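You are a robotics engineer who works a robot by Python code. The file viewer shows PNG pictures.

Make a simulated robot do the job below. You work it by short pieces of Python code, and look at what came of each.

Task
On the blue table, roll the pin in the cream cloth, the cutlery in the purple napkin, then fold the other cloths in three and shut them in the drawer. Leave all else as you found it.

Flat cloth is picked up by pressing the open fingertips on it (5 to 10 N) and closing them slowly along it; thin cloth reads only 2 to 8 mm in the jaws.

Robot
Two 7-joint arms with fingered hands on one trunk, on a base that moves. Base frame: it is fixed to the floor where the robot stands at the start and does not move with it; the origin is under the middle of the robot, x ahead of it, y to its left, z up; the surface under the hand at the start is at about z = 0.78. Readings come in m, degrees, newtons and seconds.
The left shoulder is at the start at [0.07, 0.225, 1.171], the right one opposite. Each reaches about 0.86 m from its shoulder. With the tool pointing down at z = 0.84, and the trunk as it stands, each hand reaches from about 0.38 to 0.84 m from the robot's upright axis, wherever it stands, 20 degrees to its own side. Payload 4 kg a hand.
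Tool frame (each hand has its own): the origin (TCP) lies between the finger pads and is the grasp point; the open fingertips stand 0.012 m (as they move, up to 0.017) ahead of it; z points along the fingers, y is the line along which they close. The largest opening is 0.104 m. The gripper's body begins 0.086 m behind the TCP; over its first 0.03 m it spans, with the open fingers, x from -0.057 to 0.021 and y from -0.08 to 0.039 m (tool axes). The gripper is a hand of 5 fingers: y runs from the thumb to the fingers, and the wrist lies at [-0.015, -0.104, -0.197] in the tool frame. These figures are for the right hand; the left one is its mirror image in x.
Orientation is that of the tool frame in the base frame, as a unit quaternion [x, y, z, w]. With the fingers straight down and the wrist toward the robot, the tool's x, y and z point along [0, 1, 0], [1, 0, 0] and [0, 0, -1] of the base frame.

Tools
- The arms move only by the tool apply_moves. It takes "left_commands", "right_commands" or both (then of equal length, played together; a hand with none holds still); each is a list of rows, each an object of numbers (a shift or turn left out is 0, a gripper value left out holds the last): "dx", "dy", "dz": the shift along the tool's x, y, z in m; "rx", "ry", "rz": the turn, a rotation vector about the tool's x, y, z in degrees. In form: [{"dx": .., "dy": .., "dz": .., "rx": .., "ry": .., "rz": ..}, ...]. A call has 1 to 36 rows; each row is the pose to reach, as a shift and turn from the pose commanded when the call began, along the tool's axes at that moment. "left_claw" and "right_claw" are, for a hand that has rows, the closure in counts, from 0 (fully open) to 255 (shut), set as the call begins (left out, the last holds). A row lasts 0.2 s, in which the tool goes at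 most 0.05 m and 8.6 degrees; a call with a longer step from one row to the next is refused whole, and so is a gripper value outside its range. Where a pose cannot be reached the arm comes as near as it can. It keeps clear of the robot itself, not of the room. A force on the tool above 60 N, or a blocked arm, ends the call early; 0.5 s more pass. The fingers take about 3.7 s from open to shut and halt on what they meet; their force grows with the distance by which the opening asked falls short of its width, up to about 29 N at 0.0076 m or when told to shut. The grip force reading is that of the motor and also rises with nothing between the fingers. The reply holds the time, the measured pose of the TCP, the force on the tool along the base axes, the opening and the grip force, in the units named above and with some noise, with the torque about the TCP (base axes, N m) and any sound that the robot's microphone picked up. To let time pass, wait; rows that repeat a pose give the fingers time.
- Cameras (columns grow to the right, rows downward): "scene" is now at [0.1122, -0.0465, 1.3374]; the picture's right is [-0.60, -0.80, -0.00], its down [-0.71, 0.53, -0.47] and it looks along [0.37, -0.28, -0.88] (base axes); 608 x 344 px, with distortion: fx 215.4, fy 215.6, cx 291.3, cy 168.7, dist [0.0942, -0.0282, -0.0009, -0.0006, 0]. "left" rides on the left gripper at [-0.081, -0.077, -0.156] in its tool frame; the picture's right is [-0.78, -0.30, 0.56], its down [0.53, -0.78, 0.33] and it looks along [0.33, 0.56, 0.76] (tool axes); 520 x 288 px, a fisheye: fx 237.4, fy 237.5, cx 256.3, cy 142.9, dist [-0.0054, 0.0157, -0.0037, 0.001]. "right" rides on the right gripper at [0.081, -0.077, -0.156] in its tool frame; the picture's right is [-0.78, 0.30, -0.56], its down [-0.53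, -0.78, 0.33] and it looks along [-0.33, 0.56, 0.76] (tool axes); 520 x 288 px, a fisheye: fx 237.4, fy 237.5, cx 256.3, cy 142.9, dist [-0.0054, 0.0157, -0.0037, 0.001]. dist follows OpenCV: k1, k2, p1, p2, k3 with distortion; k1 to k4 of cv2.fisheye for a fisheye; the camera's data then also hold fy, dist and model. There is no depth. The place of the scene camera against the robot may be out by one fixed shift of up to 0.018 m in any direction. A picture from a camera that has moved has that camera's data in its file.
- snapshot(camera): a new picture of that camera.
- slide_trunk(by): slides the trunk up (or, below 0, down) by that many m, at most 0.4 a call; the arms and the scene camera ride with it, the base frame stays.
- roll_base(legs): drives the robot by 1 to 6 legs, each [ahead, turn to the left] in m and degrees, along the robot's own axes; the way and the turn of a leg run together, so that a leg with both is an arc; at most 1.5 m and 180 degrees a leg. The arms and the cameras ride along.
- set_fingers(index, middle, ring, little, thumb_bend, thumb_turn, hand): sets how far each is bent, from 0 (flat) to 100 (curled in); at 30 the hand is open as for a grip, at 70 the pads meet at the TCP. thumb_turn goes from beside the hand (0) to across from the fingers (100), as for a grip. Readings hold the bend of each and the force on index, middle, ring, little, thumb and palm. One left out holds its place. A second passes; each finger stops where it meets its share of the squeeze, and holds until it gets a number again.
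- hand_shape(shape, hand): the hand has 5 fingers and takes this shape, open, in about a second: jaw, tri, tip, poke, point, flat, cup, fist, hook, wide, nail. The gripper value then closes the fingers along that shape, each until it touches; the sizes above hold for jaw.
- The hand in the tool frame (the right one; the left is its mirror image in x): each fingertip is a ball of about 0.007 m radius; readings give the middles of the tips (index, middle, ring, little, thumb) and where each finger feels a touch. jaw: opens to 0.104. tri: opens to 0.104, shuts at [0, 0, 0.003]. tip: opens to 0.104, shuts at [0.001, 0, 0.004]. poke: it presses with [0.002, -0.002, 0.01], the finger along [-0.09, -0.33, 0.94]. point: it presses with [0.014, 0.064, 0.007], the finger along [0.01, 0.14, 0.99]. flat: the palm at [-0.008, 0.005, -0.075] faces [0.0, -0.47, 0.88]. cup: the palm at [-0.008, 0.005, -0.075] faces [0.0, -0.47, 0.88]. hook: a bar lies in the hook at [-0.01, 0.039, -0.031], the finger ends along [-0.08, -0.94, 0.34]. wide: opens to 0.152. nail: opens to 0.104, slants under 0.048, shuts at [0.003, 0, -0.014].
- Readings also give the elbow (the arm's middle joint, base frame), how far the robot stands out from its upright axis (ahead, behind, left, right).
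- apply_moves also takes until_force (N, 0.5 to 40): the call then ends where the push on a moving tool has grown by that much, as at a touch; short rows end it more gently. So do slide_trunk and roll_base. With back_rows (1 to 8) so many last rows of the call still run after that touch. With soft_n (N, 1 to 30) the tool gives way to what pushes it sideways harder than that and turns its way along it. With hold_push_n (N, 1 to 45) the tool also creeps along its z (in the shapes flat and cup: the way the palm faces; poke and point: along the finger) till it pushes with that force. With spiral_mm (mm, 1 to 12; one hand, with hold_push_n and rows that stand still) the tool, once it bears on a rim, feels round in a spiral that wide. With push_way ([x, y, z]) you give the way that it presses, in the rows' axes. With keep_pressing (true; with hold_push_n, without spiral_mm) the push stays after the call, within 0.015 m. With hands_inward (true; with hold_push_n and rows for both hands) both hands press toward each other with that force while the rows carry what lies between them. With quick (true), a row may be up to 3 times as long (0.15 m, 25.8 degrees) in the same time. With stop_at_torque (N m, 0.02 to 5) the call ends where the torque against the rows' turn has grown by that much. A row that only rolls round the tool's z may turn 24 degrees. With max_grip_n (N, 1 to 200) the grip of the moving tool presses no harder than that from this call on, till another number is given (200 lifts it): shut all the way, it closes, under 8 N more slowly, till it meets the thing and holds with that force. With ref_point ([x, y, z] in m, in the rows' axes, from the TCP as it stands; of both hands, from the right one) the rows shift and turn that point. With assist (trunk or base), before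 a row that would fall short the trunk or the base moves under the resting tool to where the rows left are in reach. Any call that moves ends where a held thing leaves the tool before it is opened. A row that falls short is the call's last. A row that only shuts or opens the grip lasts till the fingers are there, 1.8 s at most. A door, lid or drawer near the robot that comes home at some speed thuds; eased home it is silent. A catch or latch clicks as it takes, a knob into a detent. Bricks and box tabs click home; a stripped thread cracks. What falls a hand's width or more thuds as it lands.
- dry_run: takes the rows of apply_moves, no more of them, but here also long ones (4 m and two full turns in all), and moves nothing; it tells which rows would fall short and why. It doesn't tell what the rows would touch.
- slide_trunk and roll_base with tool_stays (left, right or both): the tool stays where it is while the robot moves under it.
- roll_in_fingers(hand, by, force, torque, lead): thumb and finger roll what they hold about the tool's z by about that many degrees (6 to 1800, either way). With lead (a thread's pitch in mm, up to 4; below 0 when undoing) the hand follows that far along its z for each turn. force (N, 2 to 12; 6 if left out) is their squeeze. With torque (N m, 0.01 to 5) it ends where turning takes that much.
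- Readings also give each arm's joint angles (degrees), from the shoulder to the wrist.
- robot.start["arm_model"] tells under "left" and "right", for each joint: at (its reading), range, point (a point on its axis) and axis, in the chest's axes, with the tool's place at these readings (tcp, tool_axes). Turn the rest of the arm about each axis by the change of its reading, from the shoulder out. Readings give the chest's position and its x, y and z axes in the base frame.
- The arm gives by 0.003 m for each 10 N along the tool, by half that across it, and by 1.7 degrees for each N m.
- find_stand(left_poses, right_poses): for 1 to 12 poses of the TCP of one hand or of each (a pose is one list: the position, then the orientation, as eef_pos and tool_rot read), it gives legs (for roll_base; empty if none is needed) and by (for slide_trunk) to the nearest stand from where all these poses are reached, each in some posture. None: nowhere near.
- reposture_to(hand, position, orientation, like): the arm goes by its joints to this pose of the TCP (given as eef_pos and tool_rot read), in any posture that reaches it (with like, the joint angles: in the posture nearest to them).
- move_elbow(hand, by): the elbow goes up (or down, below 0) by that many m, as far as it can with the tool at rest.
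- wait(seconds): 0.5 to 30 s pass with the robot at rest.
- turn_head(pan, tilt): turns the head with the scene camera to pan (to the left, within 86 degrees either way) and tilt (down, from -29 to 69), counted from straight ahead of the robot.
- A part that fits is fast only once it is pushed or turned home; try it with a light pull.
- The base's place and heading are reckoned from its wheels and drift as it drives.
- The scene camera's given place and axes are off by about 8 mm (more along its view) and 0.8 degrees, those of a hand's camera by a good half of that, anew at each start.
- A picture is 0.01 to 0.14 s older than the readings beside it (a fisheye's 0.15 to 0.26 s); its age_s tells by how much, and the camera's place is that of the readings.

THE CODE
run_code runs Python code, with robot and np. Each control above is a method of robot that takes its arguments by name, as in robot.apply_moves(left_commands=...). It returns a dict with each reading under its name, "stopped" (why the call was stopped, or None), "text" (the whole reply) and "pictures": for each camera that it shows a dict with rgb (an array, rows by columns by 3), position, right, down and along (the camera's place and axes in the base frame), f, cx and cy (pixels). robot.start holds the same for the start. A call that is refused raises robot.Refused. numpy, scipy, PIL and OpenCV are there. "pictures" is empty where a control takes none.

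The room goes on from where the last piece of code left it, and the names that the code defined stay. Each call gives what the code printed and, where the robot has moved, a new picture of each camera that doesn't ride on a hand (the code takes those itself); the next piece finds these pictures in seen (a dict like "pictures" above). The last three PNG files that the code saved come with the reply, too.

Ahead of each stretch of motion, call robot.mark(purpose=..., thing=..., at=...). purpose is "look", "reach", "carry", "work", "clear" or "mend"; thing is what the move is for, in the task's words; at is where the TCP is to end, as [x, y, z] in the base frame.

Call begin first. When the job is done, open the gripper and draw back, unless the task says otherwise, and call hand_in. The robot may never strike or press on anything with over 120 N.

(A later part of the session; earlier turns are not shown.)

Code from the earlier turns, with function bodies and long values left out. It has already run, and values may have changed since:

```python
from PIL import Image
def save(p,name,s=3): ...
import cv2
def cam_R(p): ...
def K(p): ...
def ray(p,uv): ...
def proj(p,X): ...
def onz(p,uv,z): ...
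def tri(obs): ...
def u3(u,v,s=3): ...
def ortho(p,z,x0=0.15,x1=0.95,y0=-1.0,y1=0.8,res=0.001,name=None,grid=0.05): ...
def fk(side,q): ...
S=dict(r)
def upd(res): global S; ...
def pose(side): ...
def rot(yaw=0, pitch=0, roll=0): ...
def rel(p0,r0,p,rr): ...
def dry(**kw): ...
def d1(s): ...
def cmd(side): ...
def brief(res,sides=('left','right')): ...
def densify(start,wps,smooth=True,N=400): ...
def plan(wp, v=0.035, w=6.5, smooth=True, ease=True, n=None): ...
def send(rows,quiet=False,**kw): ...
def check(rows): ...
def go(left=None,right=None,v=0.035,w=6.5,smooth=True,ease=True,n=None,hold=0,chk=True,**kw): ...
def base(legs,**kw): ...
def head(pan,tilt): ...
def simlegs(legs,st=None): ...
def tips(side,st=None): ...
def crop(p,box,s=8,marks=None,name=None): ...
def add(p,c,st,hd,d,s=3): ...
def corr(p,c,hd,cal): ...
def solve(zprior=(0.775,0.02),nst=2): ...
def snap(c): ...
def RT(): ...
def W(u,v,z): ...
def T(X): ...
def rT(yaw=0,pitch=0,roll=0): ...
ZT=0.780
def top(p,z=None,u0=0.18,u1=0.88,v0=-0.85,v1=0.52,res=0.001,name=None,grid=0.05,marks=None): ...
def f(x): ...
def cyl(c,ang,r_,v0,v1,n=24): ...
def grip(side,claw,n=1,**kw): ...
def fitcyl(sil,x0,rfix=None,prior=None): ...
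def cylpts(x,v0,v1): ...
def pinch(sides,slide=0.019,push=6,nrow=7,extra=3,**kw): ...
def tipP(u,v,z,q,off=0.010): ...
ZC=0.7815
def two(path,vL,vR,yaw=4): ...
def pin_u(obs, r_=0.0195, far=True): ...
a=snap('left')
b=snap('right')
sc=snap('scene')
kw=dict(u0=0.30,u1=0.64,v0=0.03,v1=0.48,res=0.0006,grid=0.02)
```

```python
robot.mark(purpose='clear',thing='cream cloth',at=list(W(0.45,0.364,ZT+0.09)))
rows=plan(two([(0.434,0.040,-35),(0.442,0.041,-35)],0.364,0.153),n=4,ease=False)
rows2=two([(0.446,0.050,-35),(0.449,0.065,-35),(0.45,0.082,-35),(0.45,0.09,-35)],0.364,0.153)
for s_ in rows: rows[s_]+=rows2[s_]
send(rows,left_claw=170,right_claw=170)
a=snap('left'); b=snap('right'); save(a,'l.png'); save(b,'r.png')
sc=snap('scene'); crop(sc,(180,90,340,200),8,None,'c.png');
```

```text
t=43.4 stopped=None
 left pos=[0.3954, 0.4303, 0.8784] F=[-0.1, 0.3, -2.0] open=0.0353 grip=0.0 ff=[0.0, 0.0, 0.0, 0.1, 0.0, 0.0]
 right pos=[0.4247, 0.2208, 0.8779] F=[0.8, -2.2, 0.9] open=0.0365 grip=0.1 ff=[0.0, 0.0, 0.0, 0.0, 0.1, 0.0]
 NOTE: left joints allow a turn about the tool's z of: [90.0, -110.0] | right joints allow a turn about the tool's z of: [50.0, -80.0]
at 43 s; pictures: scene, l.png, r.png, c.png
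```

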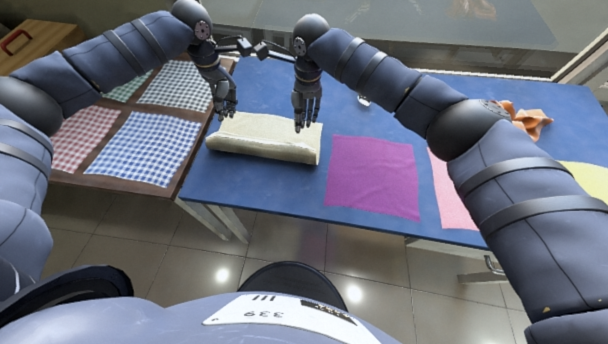

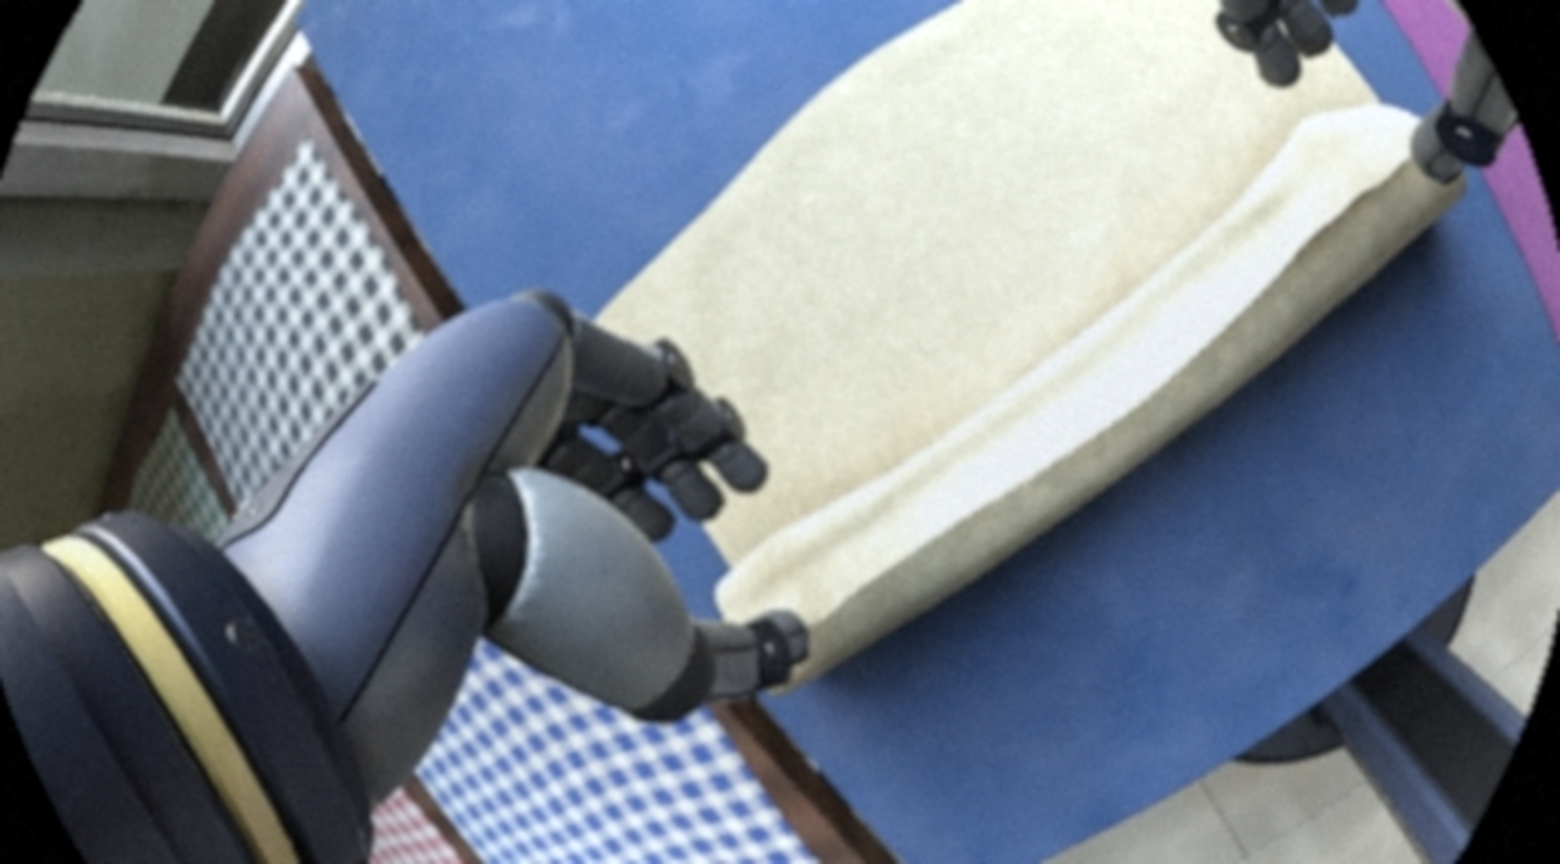

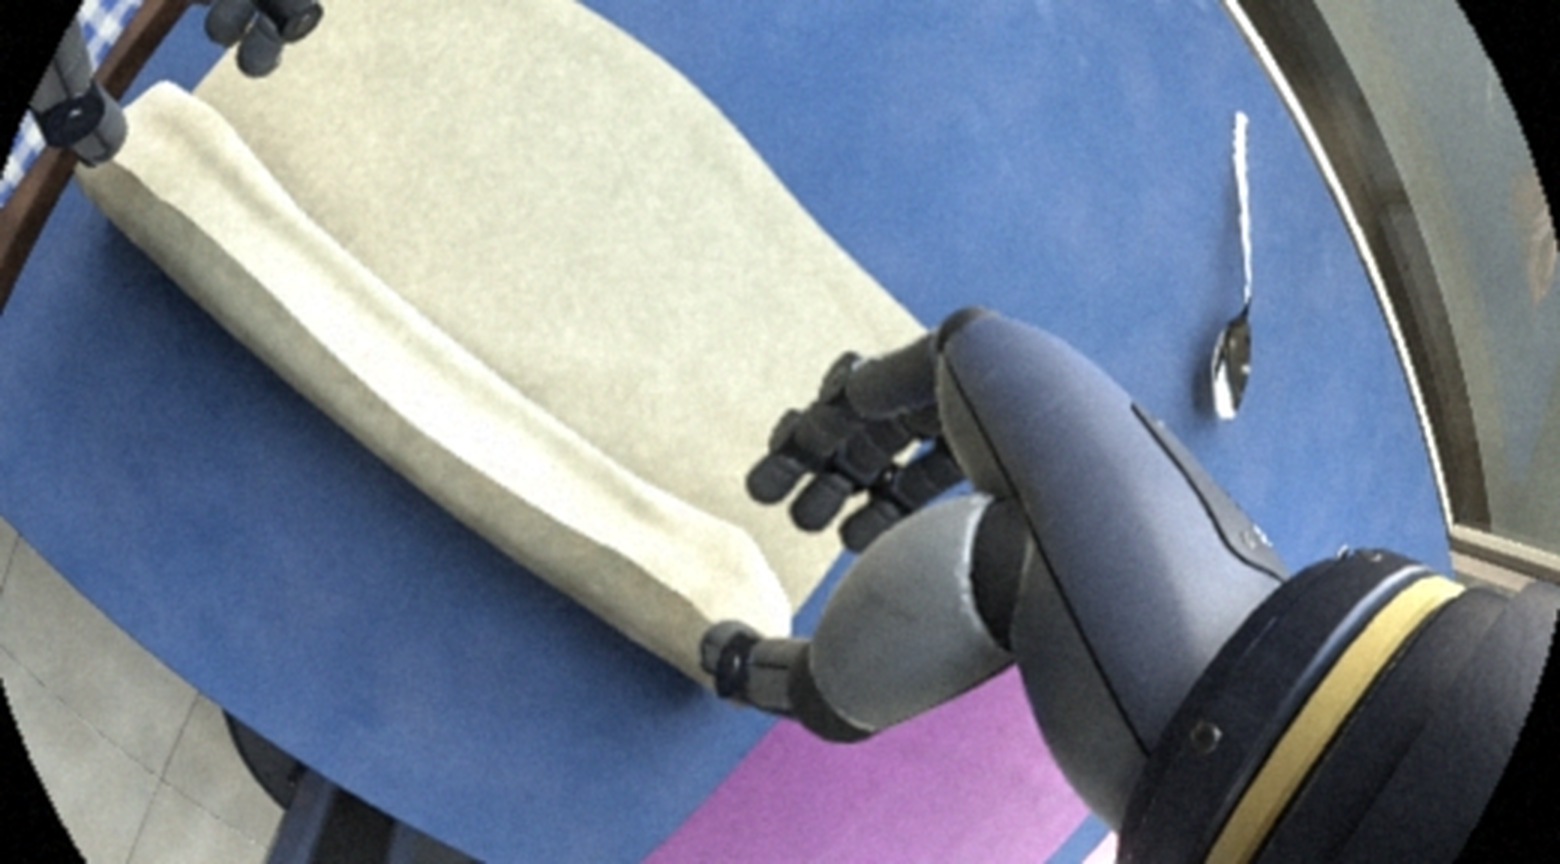

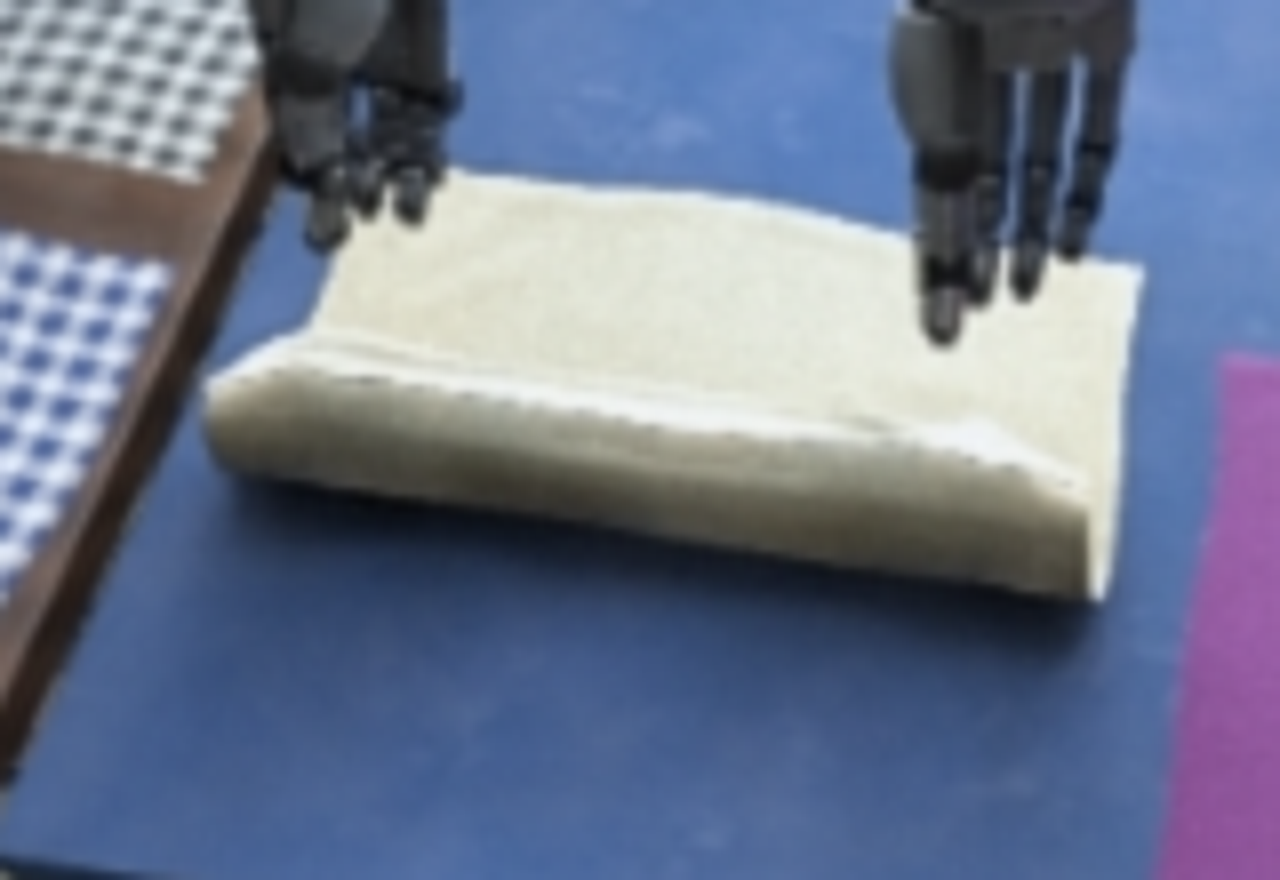

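```python
def uz(obs):
    A=[];B=[];vs=[]
    for p,uv in obs:
        d=T(ray(p,uv)[0]); o=T(p['position']); n=np.array([-d[2],d[0]]); n/=np.linalg.norm(n); A.append(n); B.append(n@o[[0,2]])
    x=np.linalg.lstsq(np.array(A),np.array(B),rcond=None)[0]
    for p,uv in obs:
        d=T(ray(p,uv)[0]); o=T(p['position']); vs.append(o[1]+d[1]*(x[1]-o[2])/d[2])
    return x,np.round(vs,3)
cs=lambda x,y,o=(180,90),s=8:np.array(u3(x,y,s))+o
print('hem edge',uz([(b,u3(440,445)),(a,u3(1100,428)),(sc,cs(660,428))]))
print('rear',pin_u([(b,u3(110,220)),(b,u3(400,480)),(b,u3(690,675)),(a,u3(810,680)),(a,u3(1100,493)),(a,u3(1440,215))],r_=0.022,far=False))
print('rear scene',pin_u([(sc,cs(300,485)),(sc,cs(660,535)),(sc,cs(1000,585))],r_=0.022,far=False))
kw=dict(u0=0.34,u1=0.60,v0=0.05,v1=0.46,res=0.0005,grid=0.02,z=0.815)
Image.fromarray(np.hstack([top(a,**kw),top(b,**kw)])).save('t.png')
```

```text
hem edge (array([0.415 , 0.8261]), array([0.243, 0.269, 0.254]))
rear [[0.414  0.4045]
 [0.412  0.248 ]
 [0.4124 0.113 ]
 [0.4134 0.4146]
 [0.4138 0.2802]
 [0.4126 0.1025]]
rear scene [[0.4074 0.387 ]
 [0.4086 0.2494]
 [0.4083 0.1211]]
at 43 s; pictures: t.png
```

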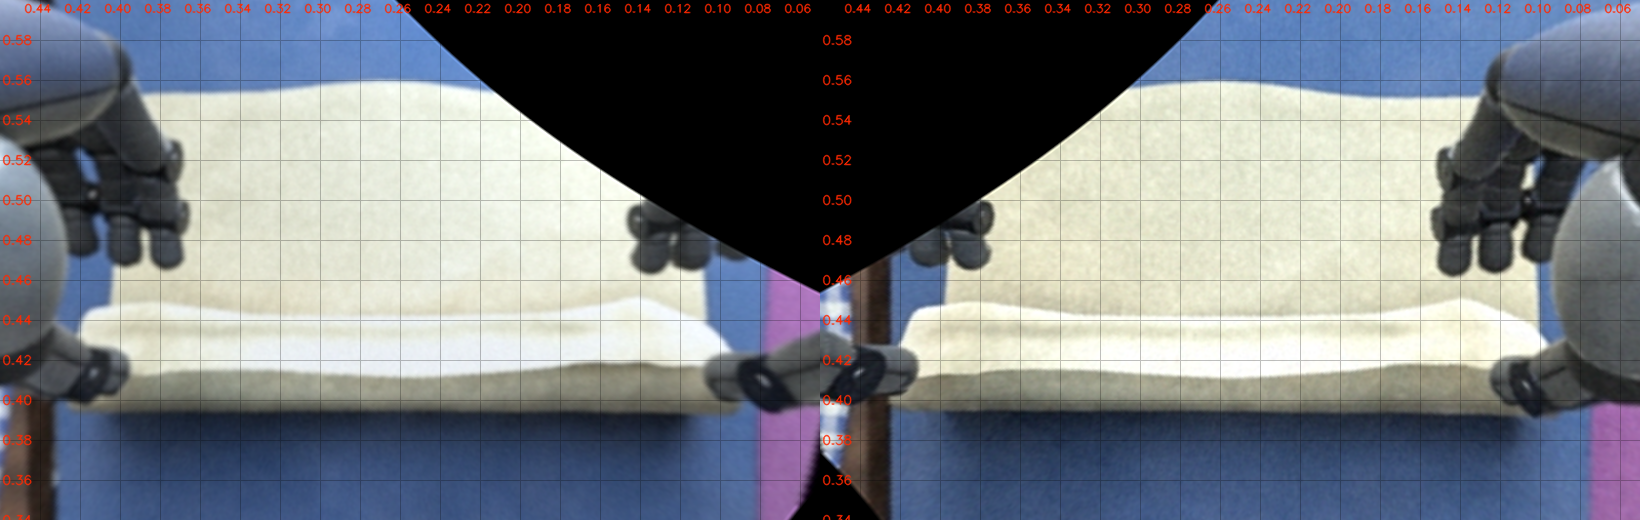

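```python
def fingP(side,u,v,z,q,idx=(0,1)):
    t=np.mean(np.array(S[side+'_fingertips'])[list(idx)],axis=0); return (W(u,v,z)-q.apply(t),q)
ZP=0.802
def arcpts(uc,phi0,phis,Rr=0.021,rb=0.007,zc=ZP,dr=0):
    out=[]
    for ph in phis:
        adv=(Rr+rb)*np.radians(ph-phi0)
        out.append((uc+adv+(Rr+rb+dr)*np.sin(np.radians(ph)),zc+(Rr+rb+dr)*np.cos(np.radians(ph))))
    return out
QL=rT(-4,-22); QR=rT(4,-22); VL,VR=0.366,0.150
uc=0.412
robot.mark(purpose='work',thing='pin in the cream cloth',at=list(W(0.43,VL,0.84)))
(u0,z0),=arcpts(uc,-28,[-28],dr=0.002)
go(left=[fingP('left',u0+0.005,VL,z0+0.02,QL),fingP('left',u0,VL,z0,QL)],right=[fingP('right',u0+0.005,VR,z0+0.02,QR),fingP('right',u0,VR,z0,QR)],v=0.02)
pts_=arcpts(uc,-28,[-28,-28]+list(np.linspace(-28,24,9)[1:]),dr=0.002)
rows={'left':[fingP('left',u,VL,z,QL) for u,z in pts_],'right':[fingP('right',u,VR,z,QR) for u,z in pts_]}
dn=QL.inv().apply([0,0,-1]); print(dn,QR.inv().apply([0,0,-1]))
send(rows,hold_push_n=4,push_way=[float(x) for x in dn])
for s_ in('left','right'): print(T(tips(s_))[:2])
print(pts_[-1])
a=snap('left'); b=snap('right'); save(a,'l.png'); save(b,'r.png')
sc=snap('scene'); crop(sc,(180,90,340,200),8,None,'c.png');
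```

```text
t=45.3 stopped=None
 left pos=[0.3161, 0.4187, 0.8408] F=[-0.9, 0.0, -2.2] open=0.0353 grip=0.0 ff=[0.0, 0.1, 0.0, 0.0, 0.0, 0.0]
 right pos=[0.3482, 0.2055, 0.8403] F=[0.8, -2.3, 2.5] open=0.0364 grip=0.0 ff=[0.0, 0.0, 0.1, 0.0, 0.0, 0.0]
 NOTE: left joints allow a turn about the tool's z of: [190.0, -140.0] | right joints allow a turn about the tool's z of: [90.0, -150.0]
[0.     0.3746 0.9272] [0.     0.3746 0.9272]
t=47.8 stopped=None
 left pos=[0.3688, 0.4266, 0.8432] F=[0.6, -0.3, 6.7] open=0.0356 grip=0.1 ff=[0.7, 0.0, 0.0, 0.0, 0.0, 0.0]
 right pos=[0.4016, 0.2136, 0.8425] F=[0.8, -3.2, 6.1] open=0.0362 grip=0.1 ff=[1.5, 0.1, 0.0, 0.0, 0.1, 0.0]
 NOTE: left joints allow a turn about the tool's z of: [130.0, -150.0] | right joints allow a turn about the tool's z of: [70.0, -120.0]
[[0.4505 0.3596 0.8305]
 [0.4535 0.3748 0.8298]]
[[0.4492 0.1577 0.8285]
 [0.4536 0.141  0.8287]]
(np.float64(0.4496140932013114), np.float64(0.8294063637292781))
at 48 s; pictures: scene, l.png, r.png, c.png
```

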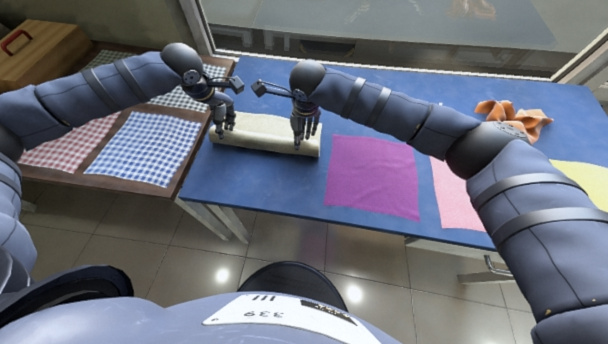

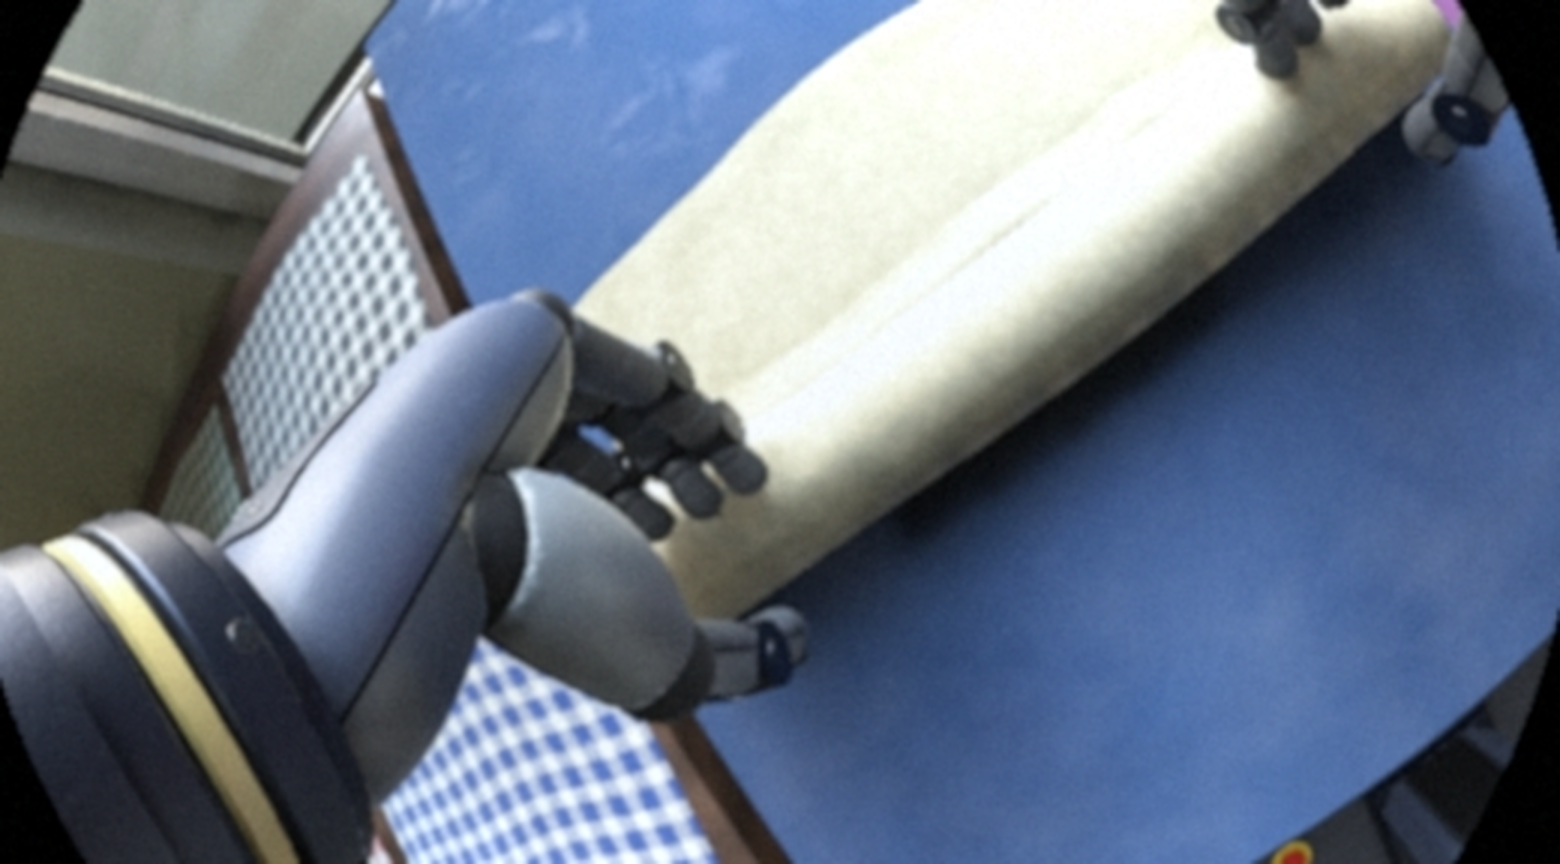

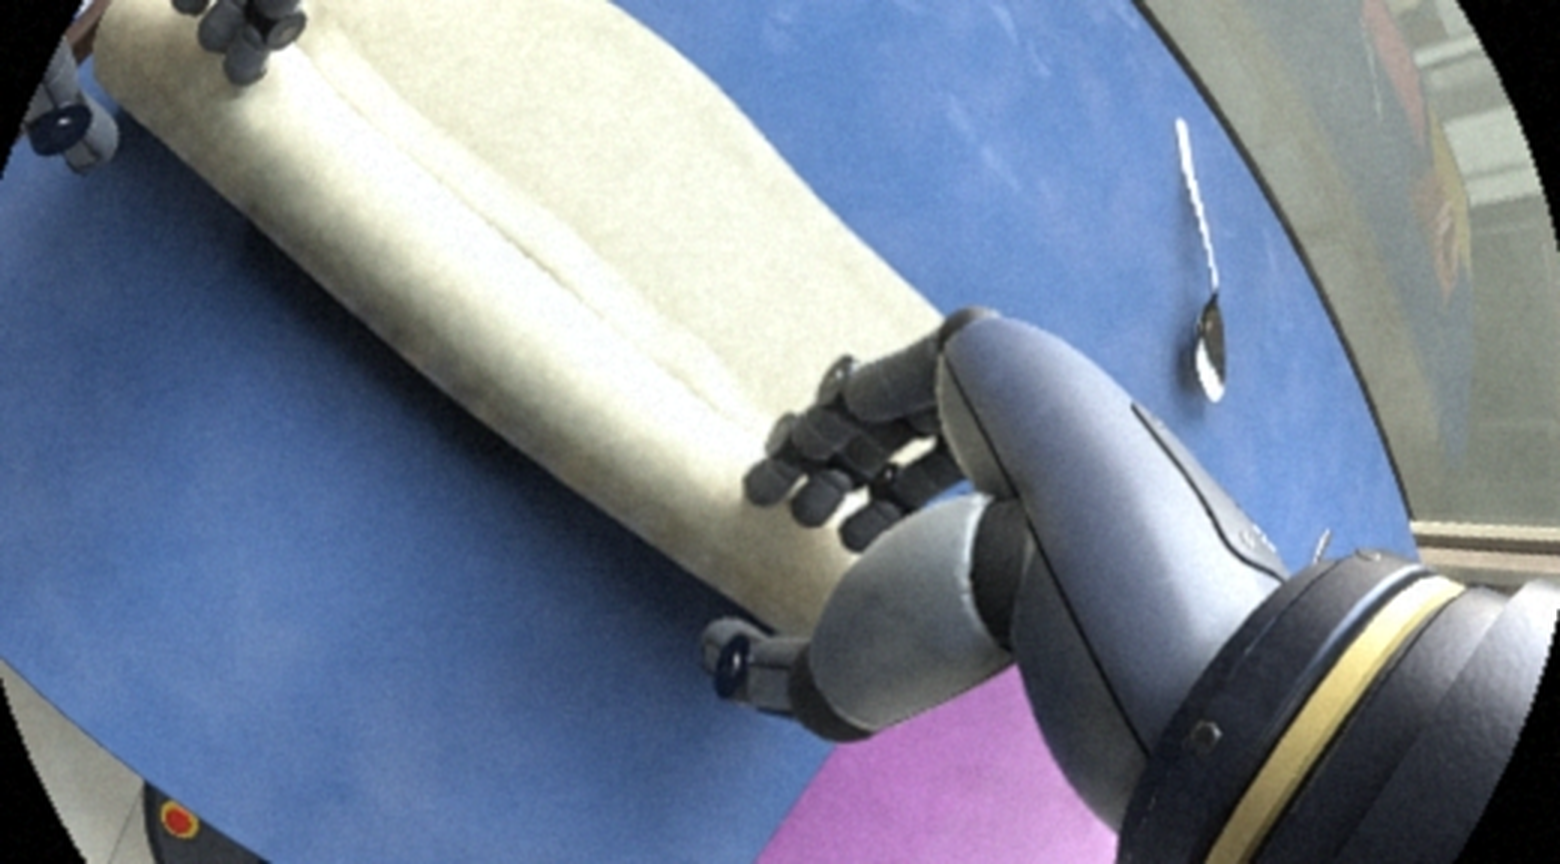

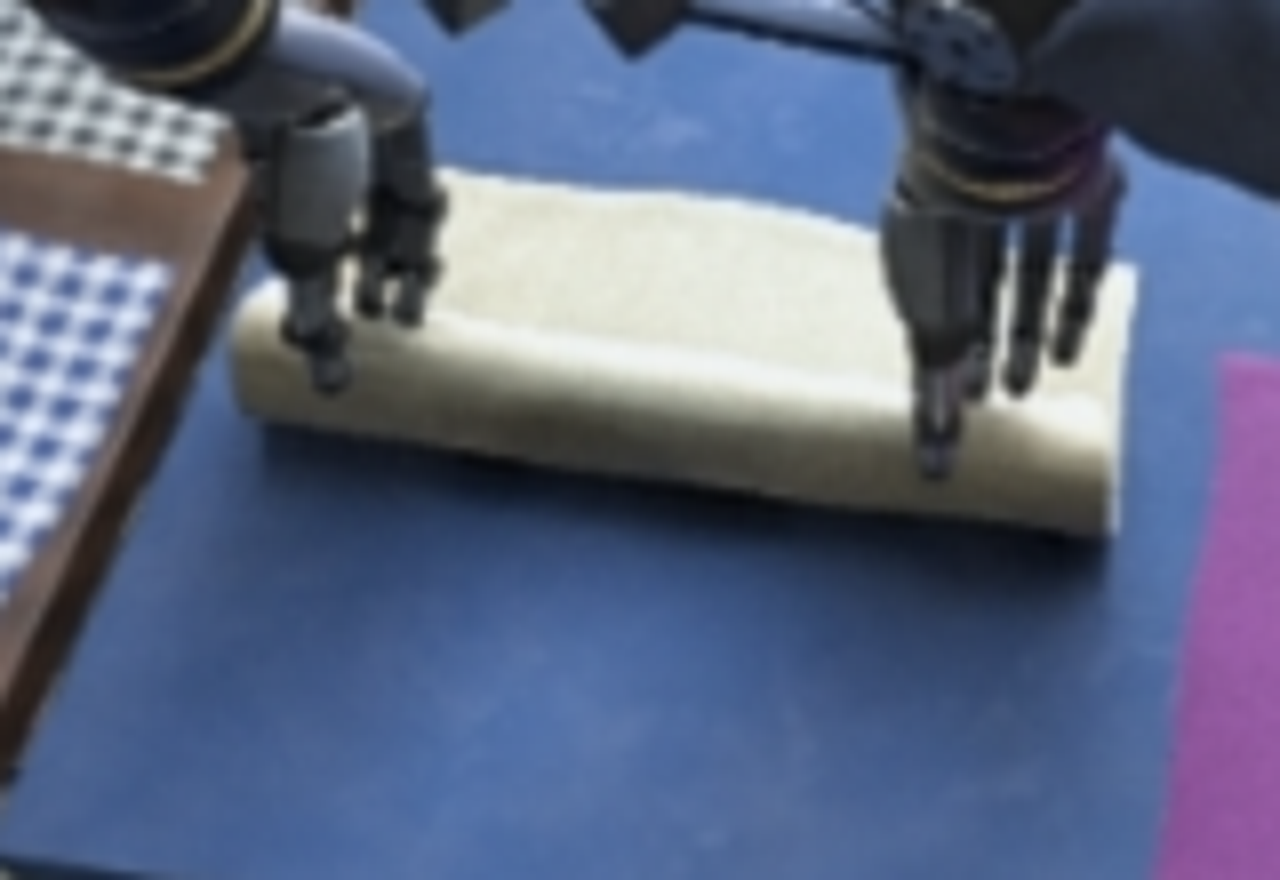

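```python
def enh(im,lo=150,hi=255):
    g=im.astype(float).mean(2); g=cv2.GaussianBlur(g,(0,0),1.5); g=np.clip((g-lo)/(hi-lo),0,1)**1.5*255
    return np.repeat(g[...,None],3,2).astype(np.uint8)
def avg(c,n=4):
    ps=[snap(c) for _ in range(n)]; p=ps[0]; p['rgb']=np.mean([x['rgb'] for x in ps],axis=0).astype(np.uint8); return p
a=avg('left'); b=avg('right')
print('rear',pin_u([(b,u3(150,135)),(b,u3(430,385)),(b,u3(740,605)),(a,u3(760,600)),(a,u3(1100,365)),(a,u3(1390,125))],r_=0.022,far=False))
kw=dict(u0=0.38,u1=0.60,v0=0.05,v1=0.46,res=0.0005,grid=0.02,z=0.795)
A=np.hstack([top(a,**kw),top(b,**kw)]); kw['grid']=0; B=np.hstack([top(a,**kw),top(b,**kw)])
Image.fromarray(np.vstack([A,enh(B)])).save('t.png')
```

```text
rear [[0.4399 0.3827]
 [0.4378 0.2525]
 [0.439  0.1321]
 [0.4406 0.3893]
 [0.4389 0.2586]
 [0.4386 0.1268]]
at 48 s; pictures: t.png
```

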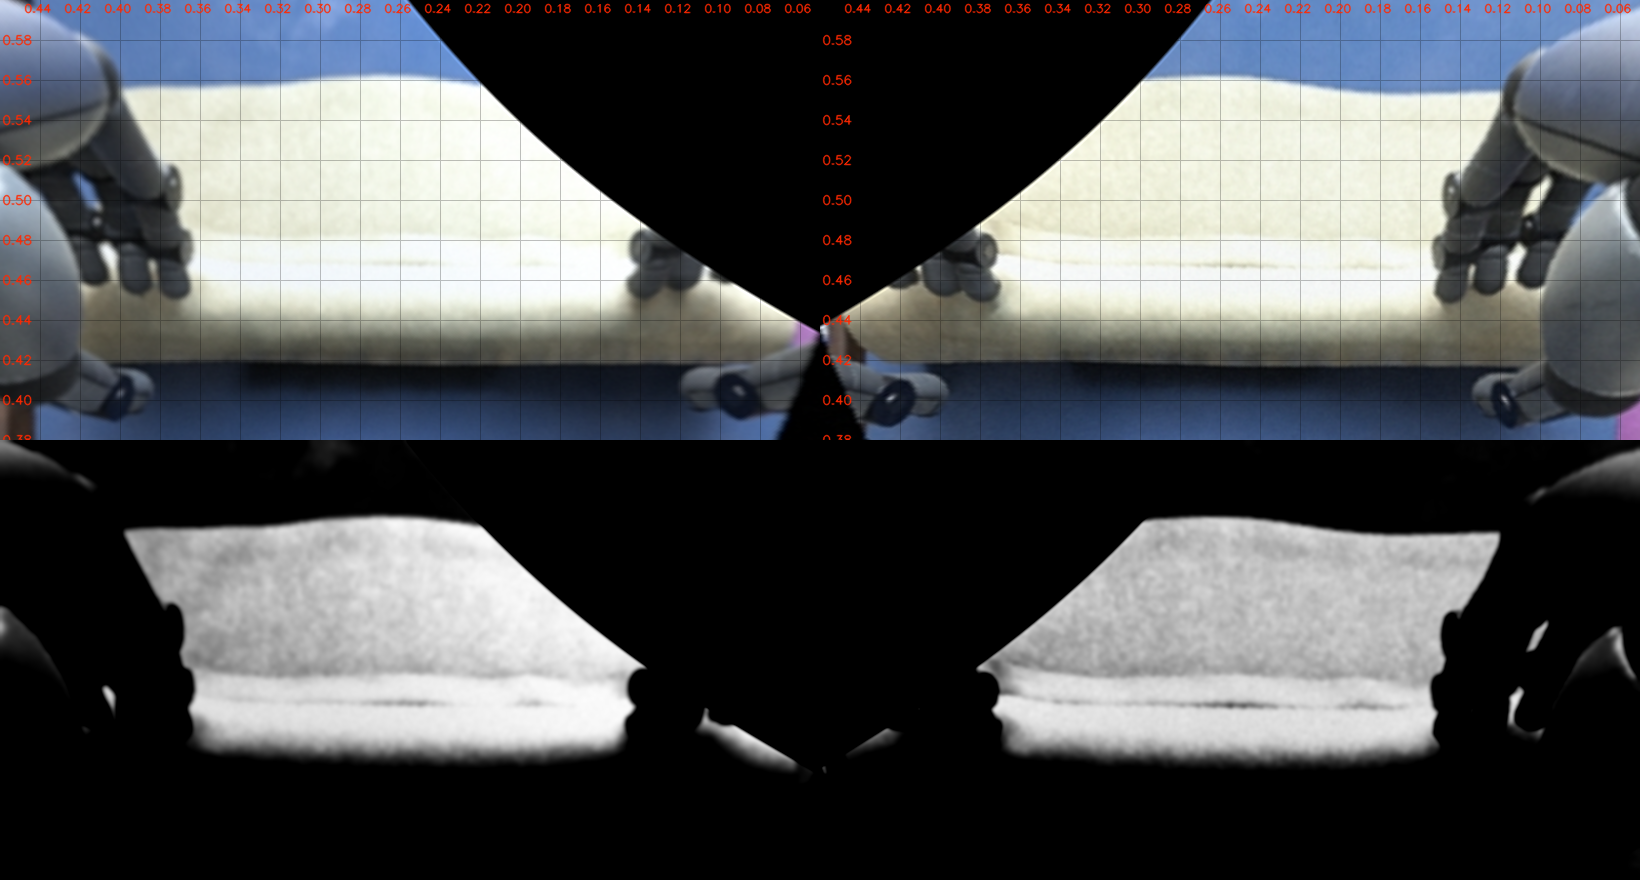

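```python
def rear_edge(p,vs,u_lo,u_hi,z=0.804):
    out=[]
    for v in vs:
        us=np.arange(u_lo,u_hi,0.0005); uv=proj(p,np.array([W(u,v,z) for u in us])).astype(np.float32)
        c=cv2.remap(p['rgb'],uv[:,0][None],uv[:,1][None],cv2.INTER_LINEAR)[0].astype(float)
        m=(c[:,2]-c[:,0])/(c.sum(1)+1); i=np.argmax(m<0.06); out.append((p,uv[i]))
    return out
def where_pin(uc,r_=0.023):
    a=snap('left'); b=snap('right')
    o=pin_u(rear_edge(a,(0.32,0.26,0.2),uc-0.05,uc+0.02)+rear_edge(b,(0.32,0.26,0.2),uc-0.05,uc+0.02),r_=r_,far=False)
    return o,a,b
def stroke(uc,ph0=-40,ph1=40,Rr=0.022,zc=ZP+0.001,p0=-12,p1=-25,n=12,push=4):
    (u0,z0),=arcpts(uc,ph0,[ph0],Rr=Rr,zc=zc,dr=0.002)
    go(left=[fingP('left',u0,VL,z0,rT(-4,p0))],right=[fingP('right',u0,VR,z0,rT(4,p0))],v=0.015,quiet=True)
    phs=[ph0]+list(np.linspace(ph0,ph1,n+1)); pts_=arcpts(uc,ph0,phs,Rr=Rr,zc=zc,dr=0.002); pt=[p0]+list(np.linspace(p0,p1,n+1))
    rows={'left':[fingP('left',u,VL,z,rT(-4,x)) for (u,z),x in zip(pts_,pt)],'right':[fingP('right',u,VR,z,rT(4,x)) for (u,z),x in zip(pts_,pt)]}
    send(rows,hold_push_n=push,push_way=[float(x) for x in rT(0,p0).inv().apply([0,0,-1])])
    for s_ in('left','right'): print(T(tips(s_))[:2].mean(0))
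    print('planned',pts_[-1])
def lift_back(uc,zt_=0.842,pt=-15):
    f={s_:T(tips(s_))[:2].mean(0) for s_ in('left','right')}
    go(left=[fingP('left',f['left'][0]+0.002,VL,zt_-0.003,rT(-4,-22)),fingP('left',uc-0.018,VL,zt_,rT(-4,pt))],right=[fingP('right',f['right'][0]+0.002,VR,zt_-0.003,rT(4,-22)),fingP('right',uc-0.018,VR,zt_,rT(4,pt))],v=0.025,quiet=True)
lift_back(0.439)
o,a,b=where_pin(0.439,0.022); print(o)
uc=float(np.median(o[:,0]))
assert abs(uc-0.439)<0.012
stroke(uc,Rr=0.0215,zc=ZP)
o,a,b=where_pin(uc+0.04); print(o)
save(a,'l.png'); save(b,'r.png')
```

```text
[[0.437  0.3201]
 [0.4339 0.2599]
 [0.4365 0.1998]
 [0.4379 0.3202]
 [0.4363 0.2601]
 [0.4358 0.1999]]
t=53.5 stopped=None
 left pos=[0.4177, 0.4319, 0.8454] F=[2.3, -0.1, 13.2] open=0.0362 grip=0.1 ff=[3.9, 0.0, 0.1, 0.1, 0.1, 0.0]
 right pos=[0.4475, 0.2213, 0.8412] F=[1.1, -2.4, 4.0] open=0.0380 grip=0.0 ff=[0.0, 0.1, 0.0, 0.0, 0.0, 0.0]
 NOTE: left joints allow a turn about the tool's z of: [90.0, -120.0] | right joints allow a turn about the tool's z of: [50.0, -80.0]
[0.501  0.3645 0.8302]
[0.499  0.1501 0.825 ]
planned (np.float64(0.4958194349033168), np.float64(0.8253643555151289))
[[0.4849 0.3199]
 [0.4834 0.26  ]
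 [0.4814 0.2002]
 [0.4834 0.3198]
 [0.481  0.2599]
 [0.479  0.2001]]
at 54 s; pictures: scene, l.png, r.png
```

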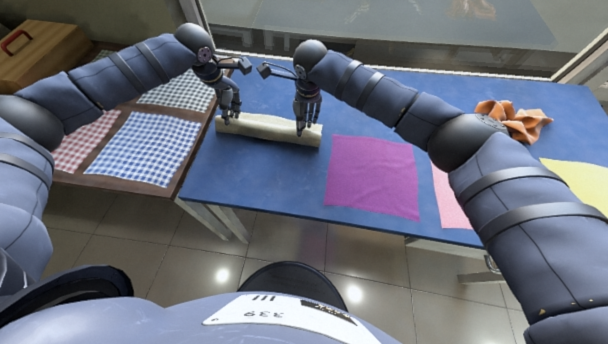

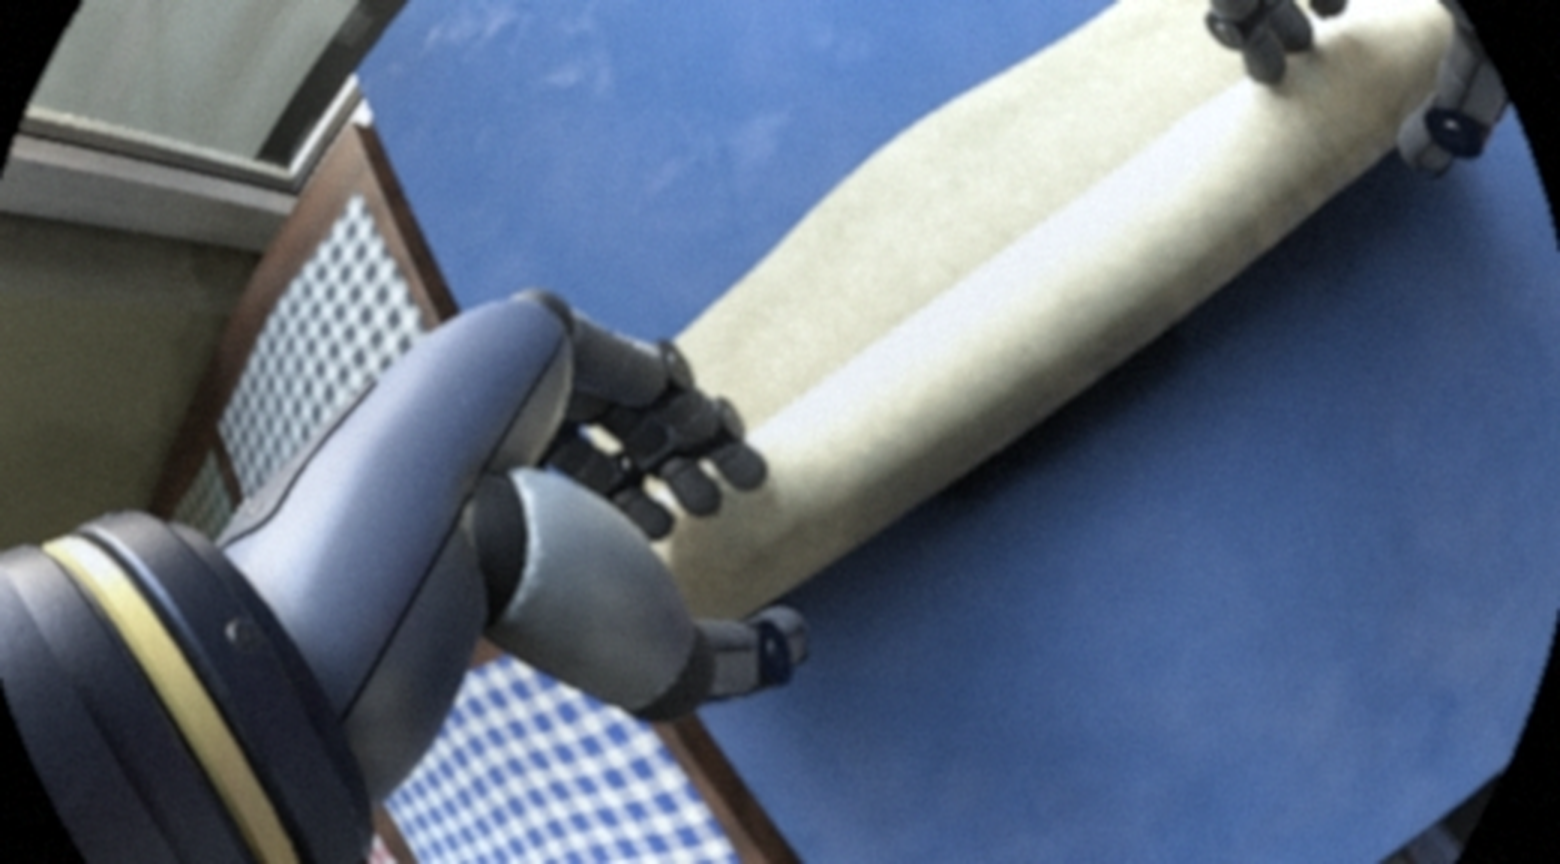

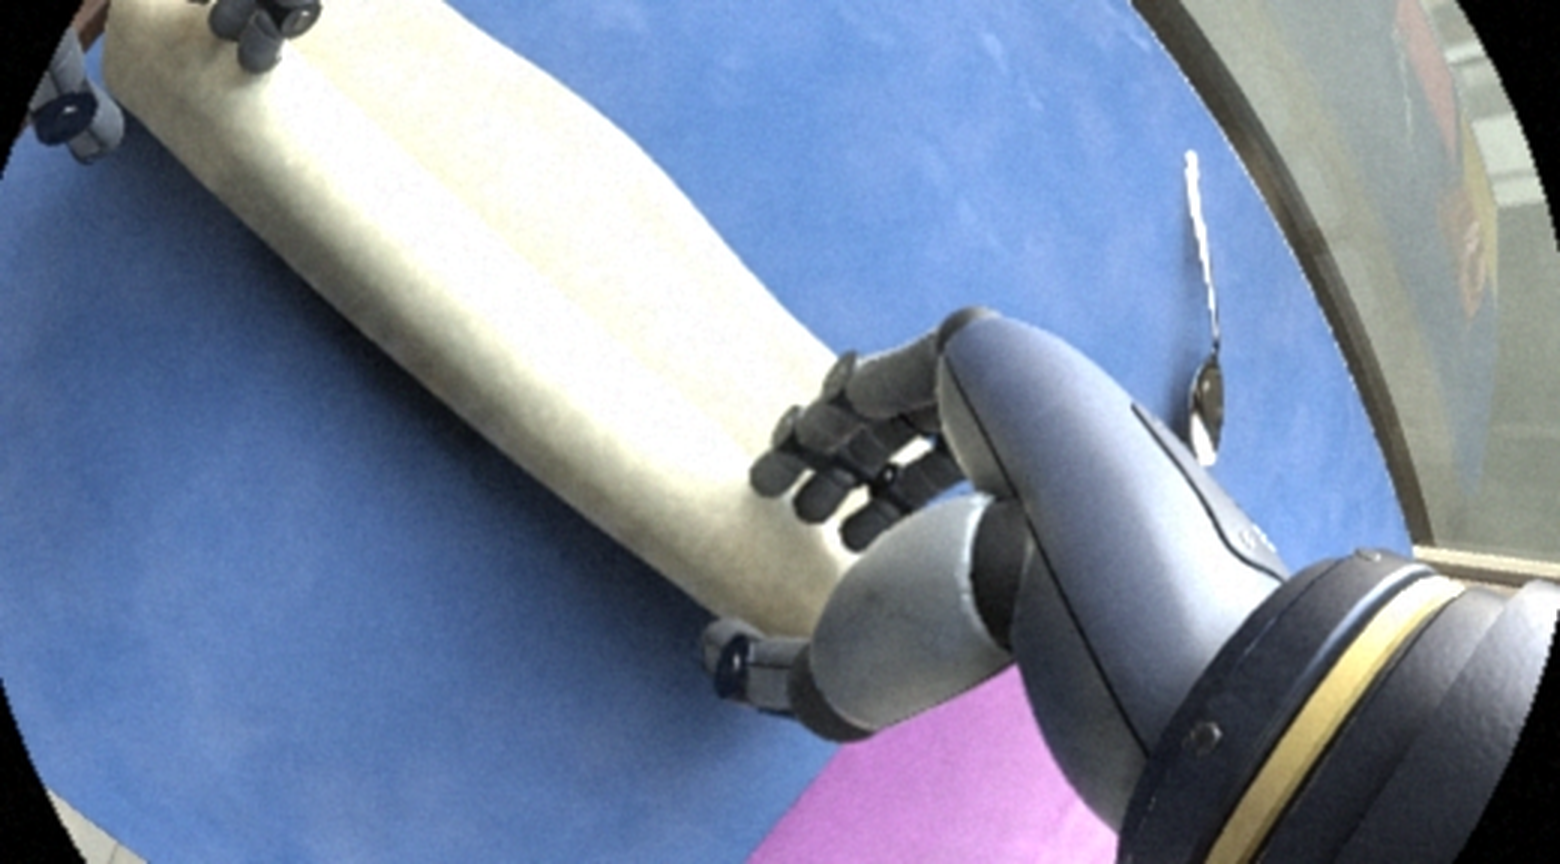

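```python
lift_back(0.483,zt_=0.845)
o,a,b=where_pin(0.483,0.023); print(o)
uc=float(np.median(o[:,0]))
assert abs(uc-0.483)<0.014
stroke(uc,ph0=-38,ph1=36,Rr=0.0225,zc=ZP+0.002)
o,a,b=where_pin(uc+0.04); print(o)
save(a,'l.png'); save(b,'r.png')
```

```text
[[0.4766 0.3199]
 [0.4731 0.2601]
 [0.4726 0.2002]
 [0.4776 0.3198]
 [0.4735 0.2599]
 [0.472  0.2001]]
t=60.0 stopped=None
 left pos=[0.4501, 0.4365, 0.8442] F=[3.0, -0.4, 19.5] open=0.0355 grip=0.1 ff=[0.0, 0.0, 0.0, 0.0, 0.1, 0.0]
 right pos=[0.4796, 0.2262, 0.8406] F=[1.8, -2.3, 4.2] open=0.0369 grip=0.1 ff=[0.1, 0.1, 0.1, 0.1, 0.0, 0.1]
 NOTE: left joints allow a turn about the tool's z of: [70.0, -100.0] | right joints allow a turn about the tool's z of: [40.0, -70.0]
[0.5317 0.3642 0.8303]
[0.5304 0.1499 0.8253]
planned (np.float64(0.5298887082019821), np.float64(0.8294840353228109))
[[0.5208 0.3199]
 [0.5163 0.26  ]
 [0.5133 0.2002]
 [0.5193 0.3198]
 [0.5148 0.2599]
 [0.5113 0.2001]]
at 60 s; pictures: scene, l.png, r.png
```

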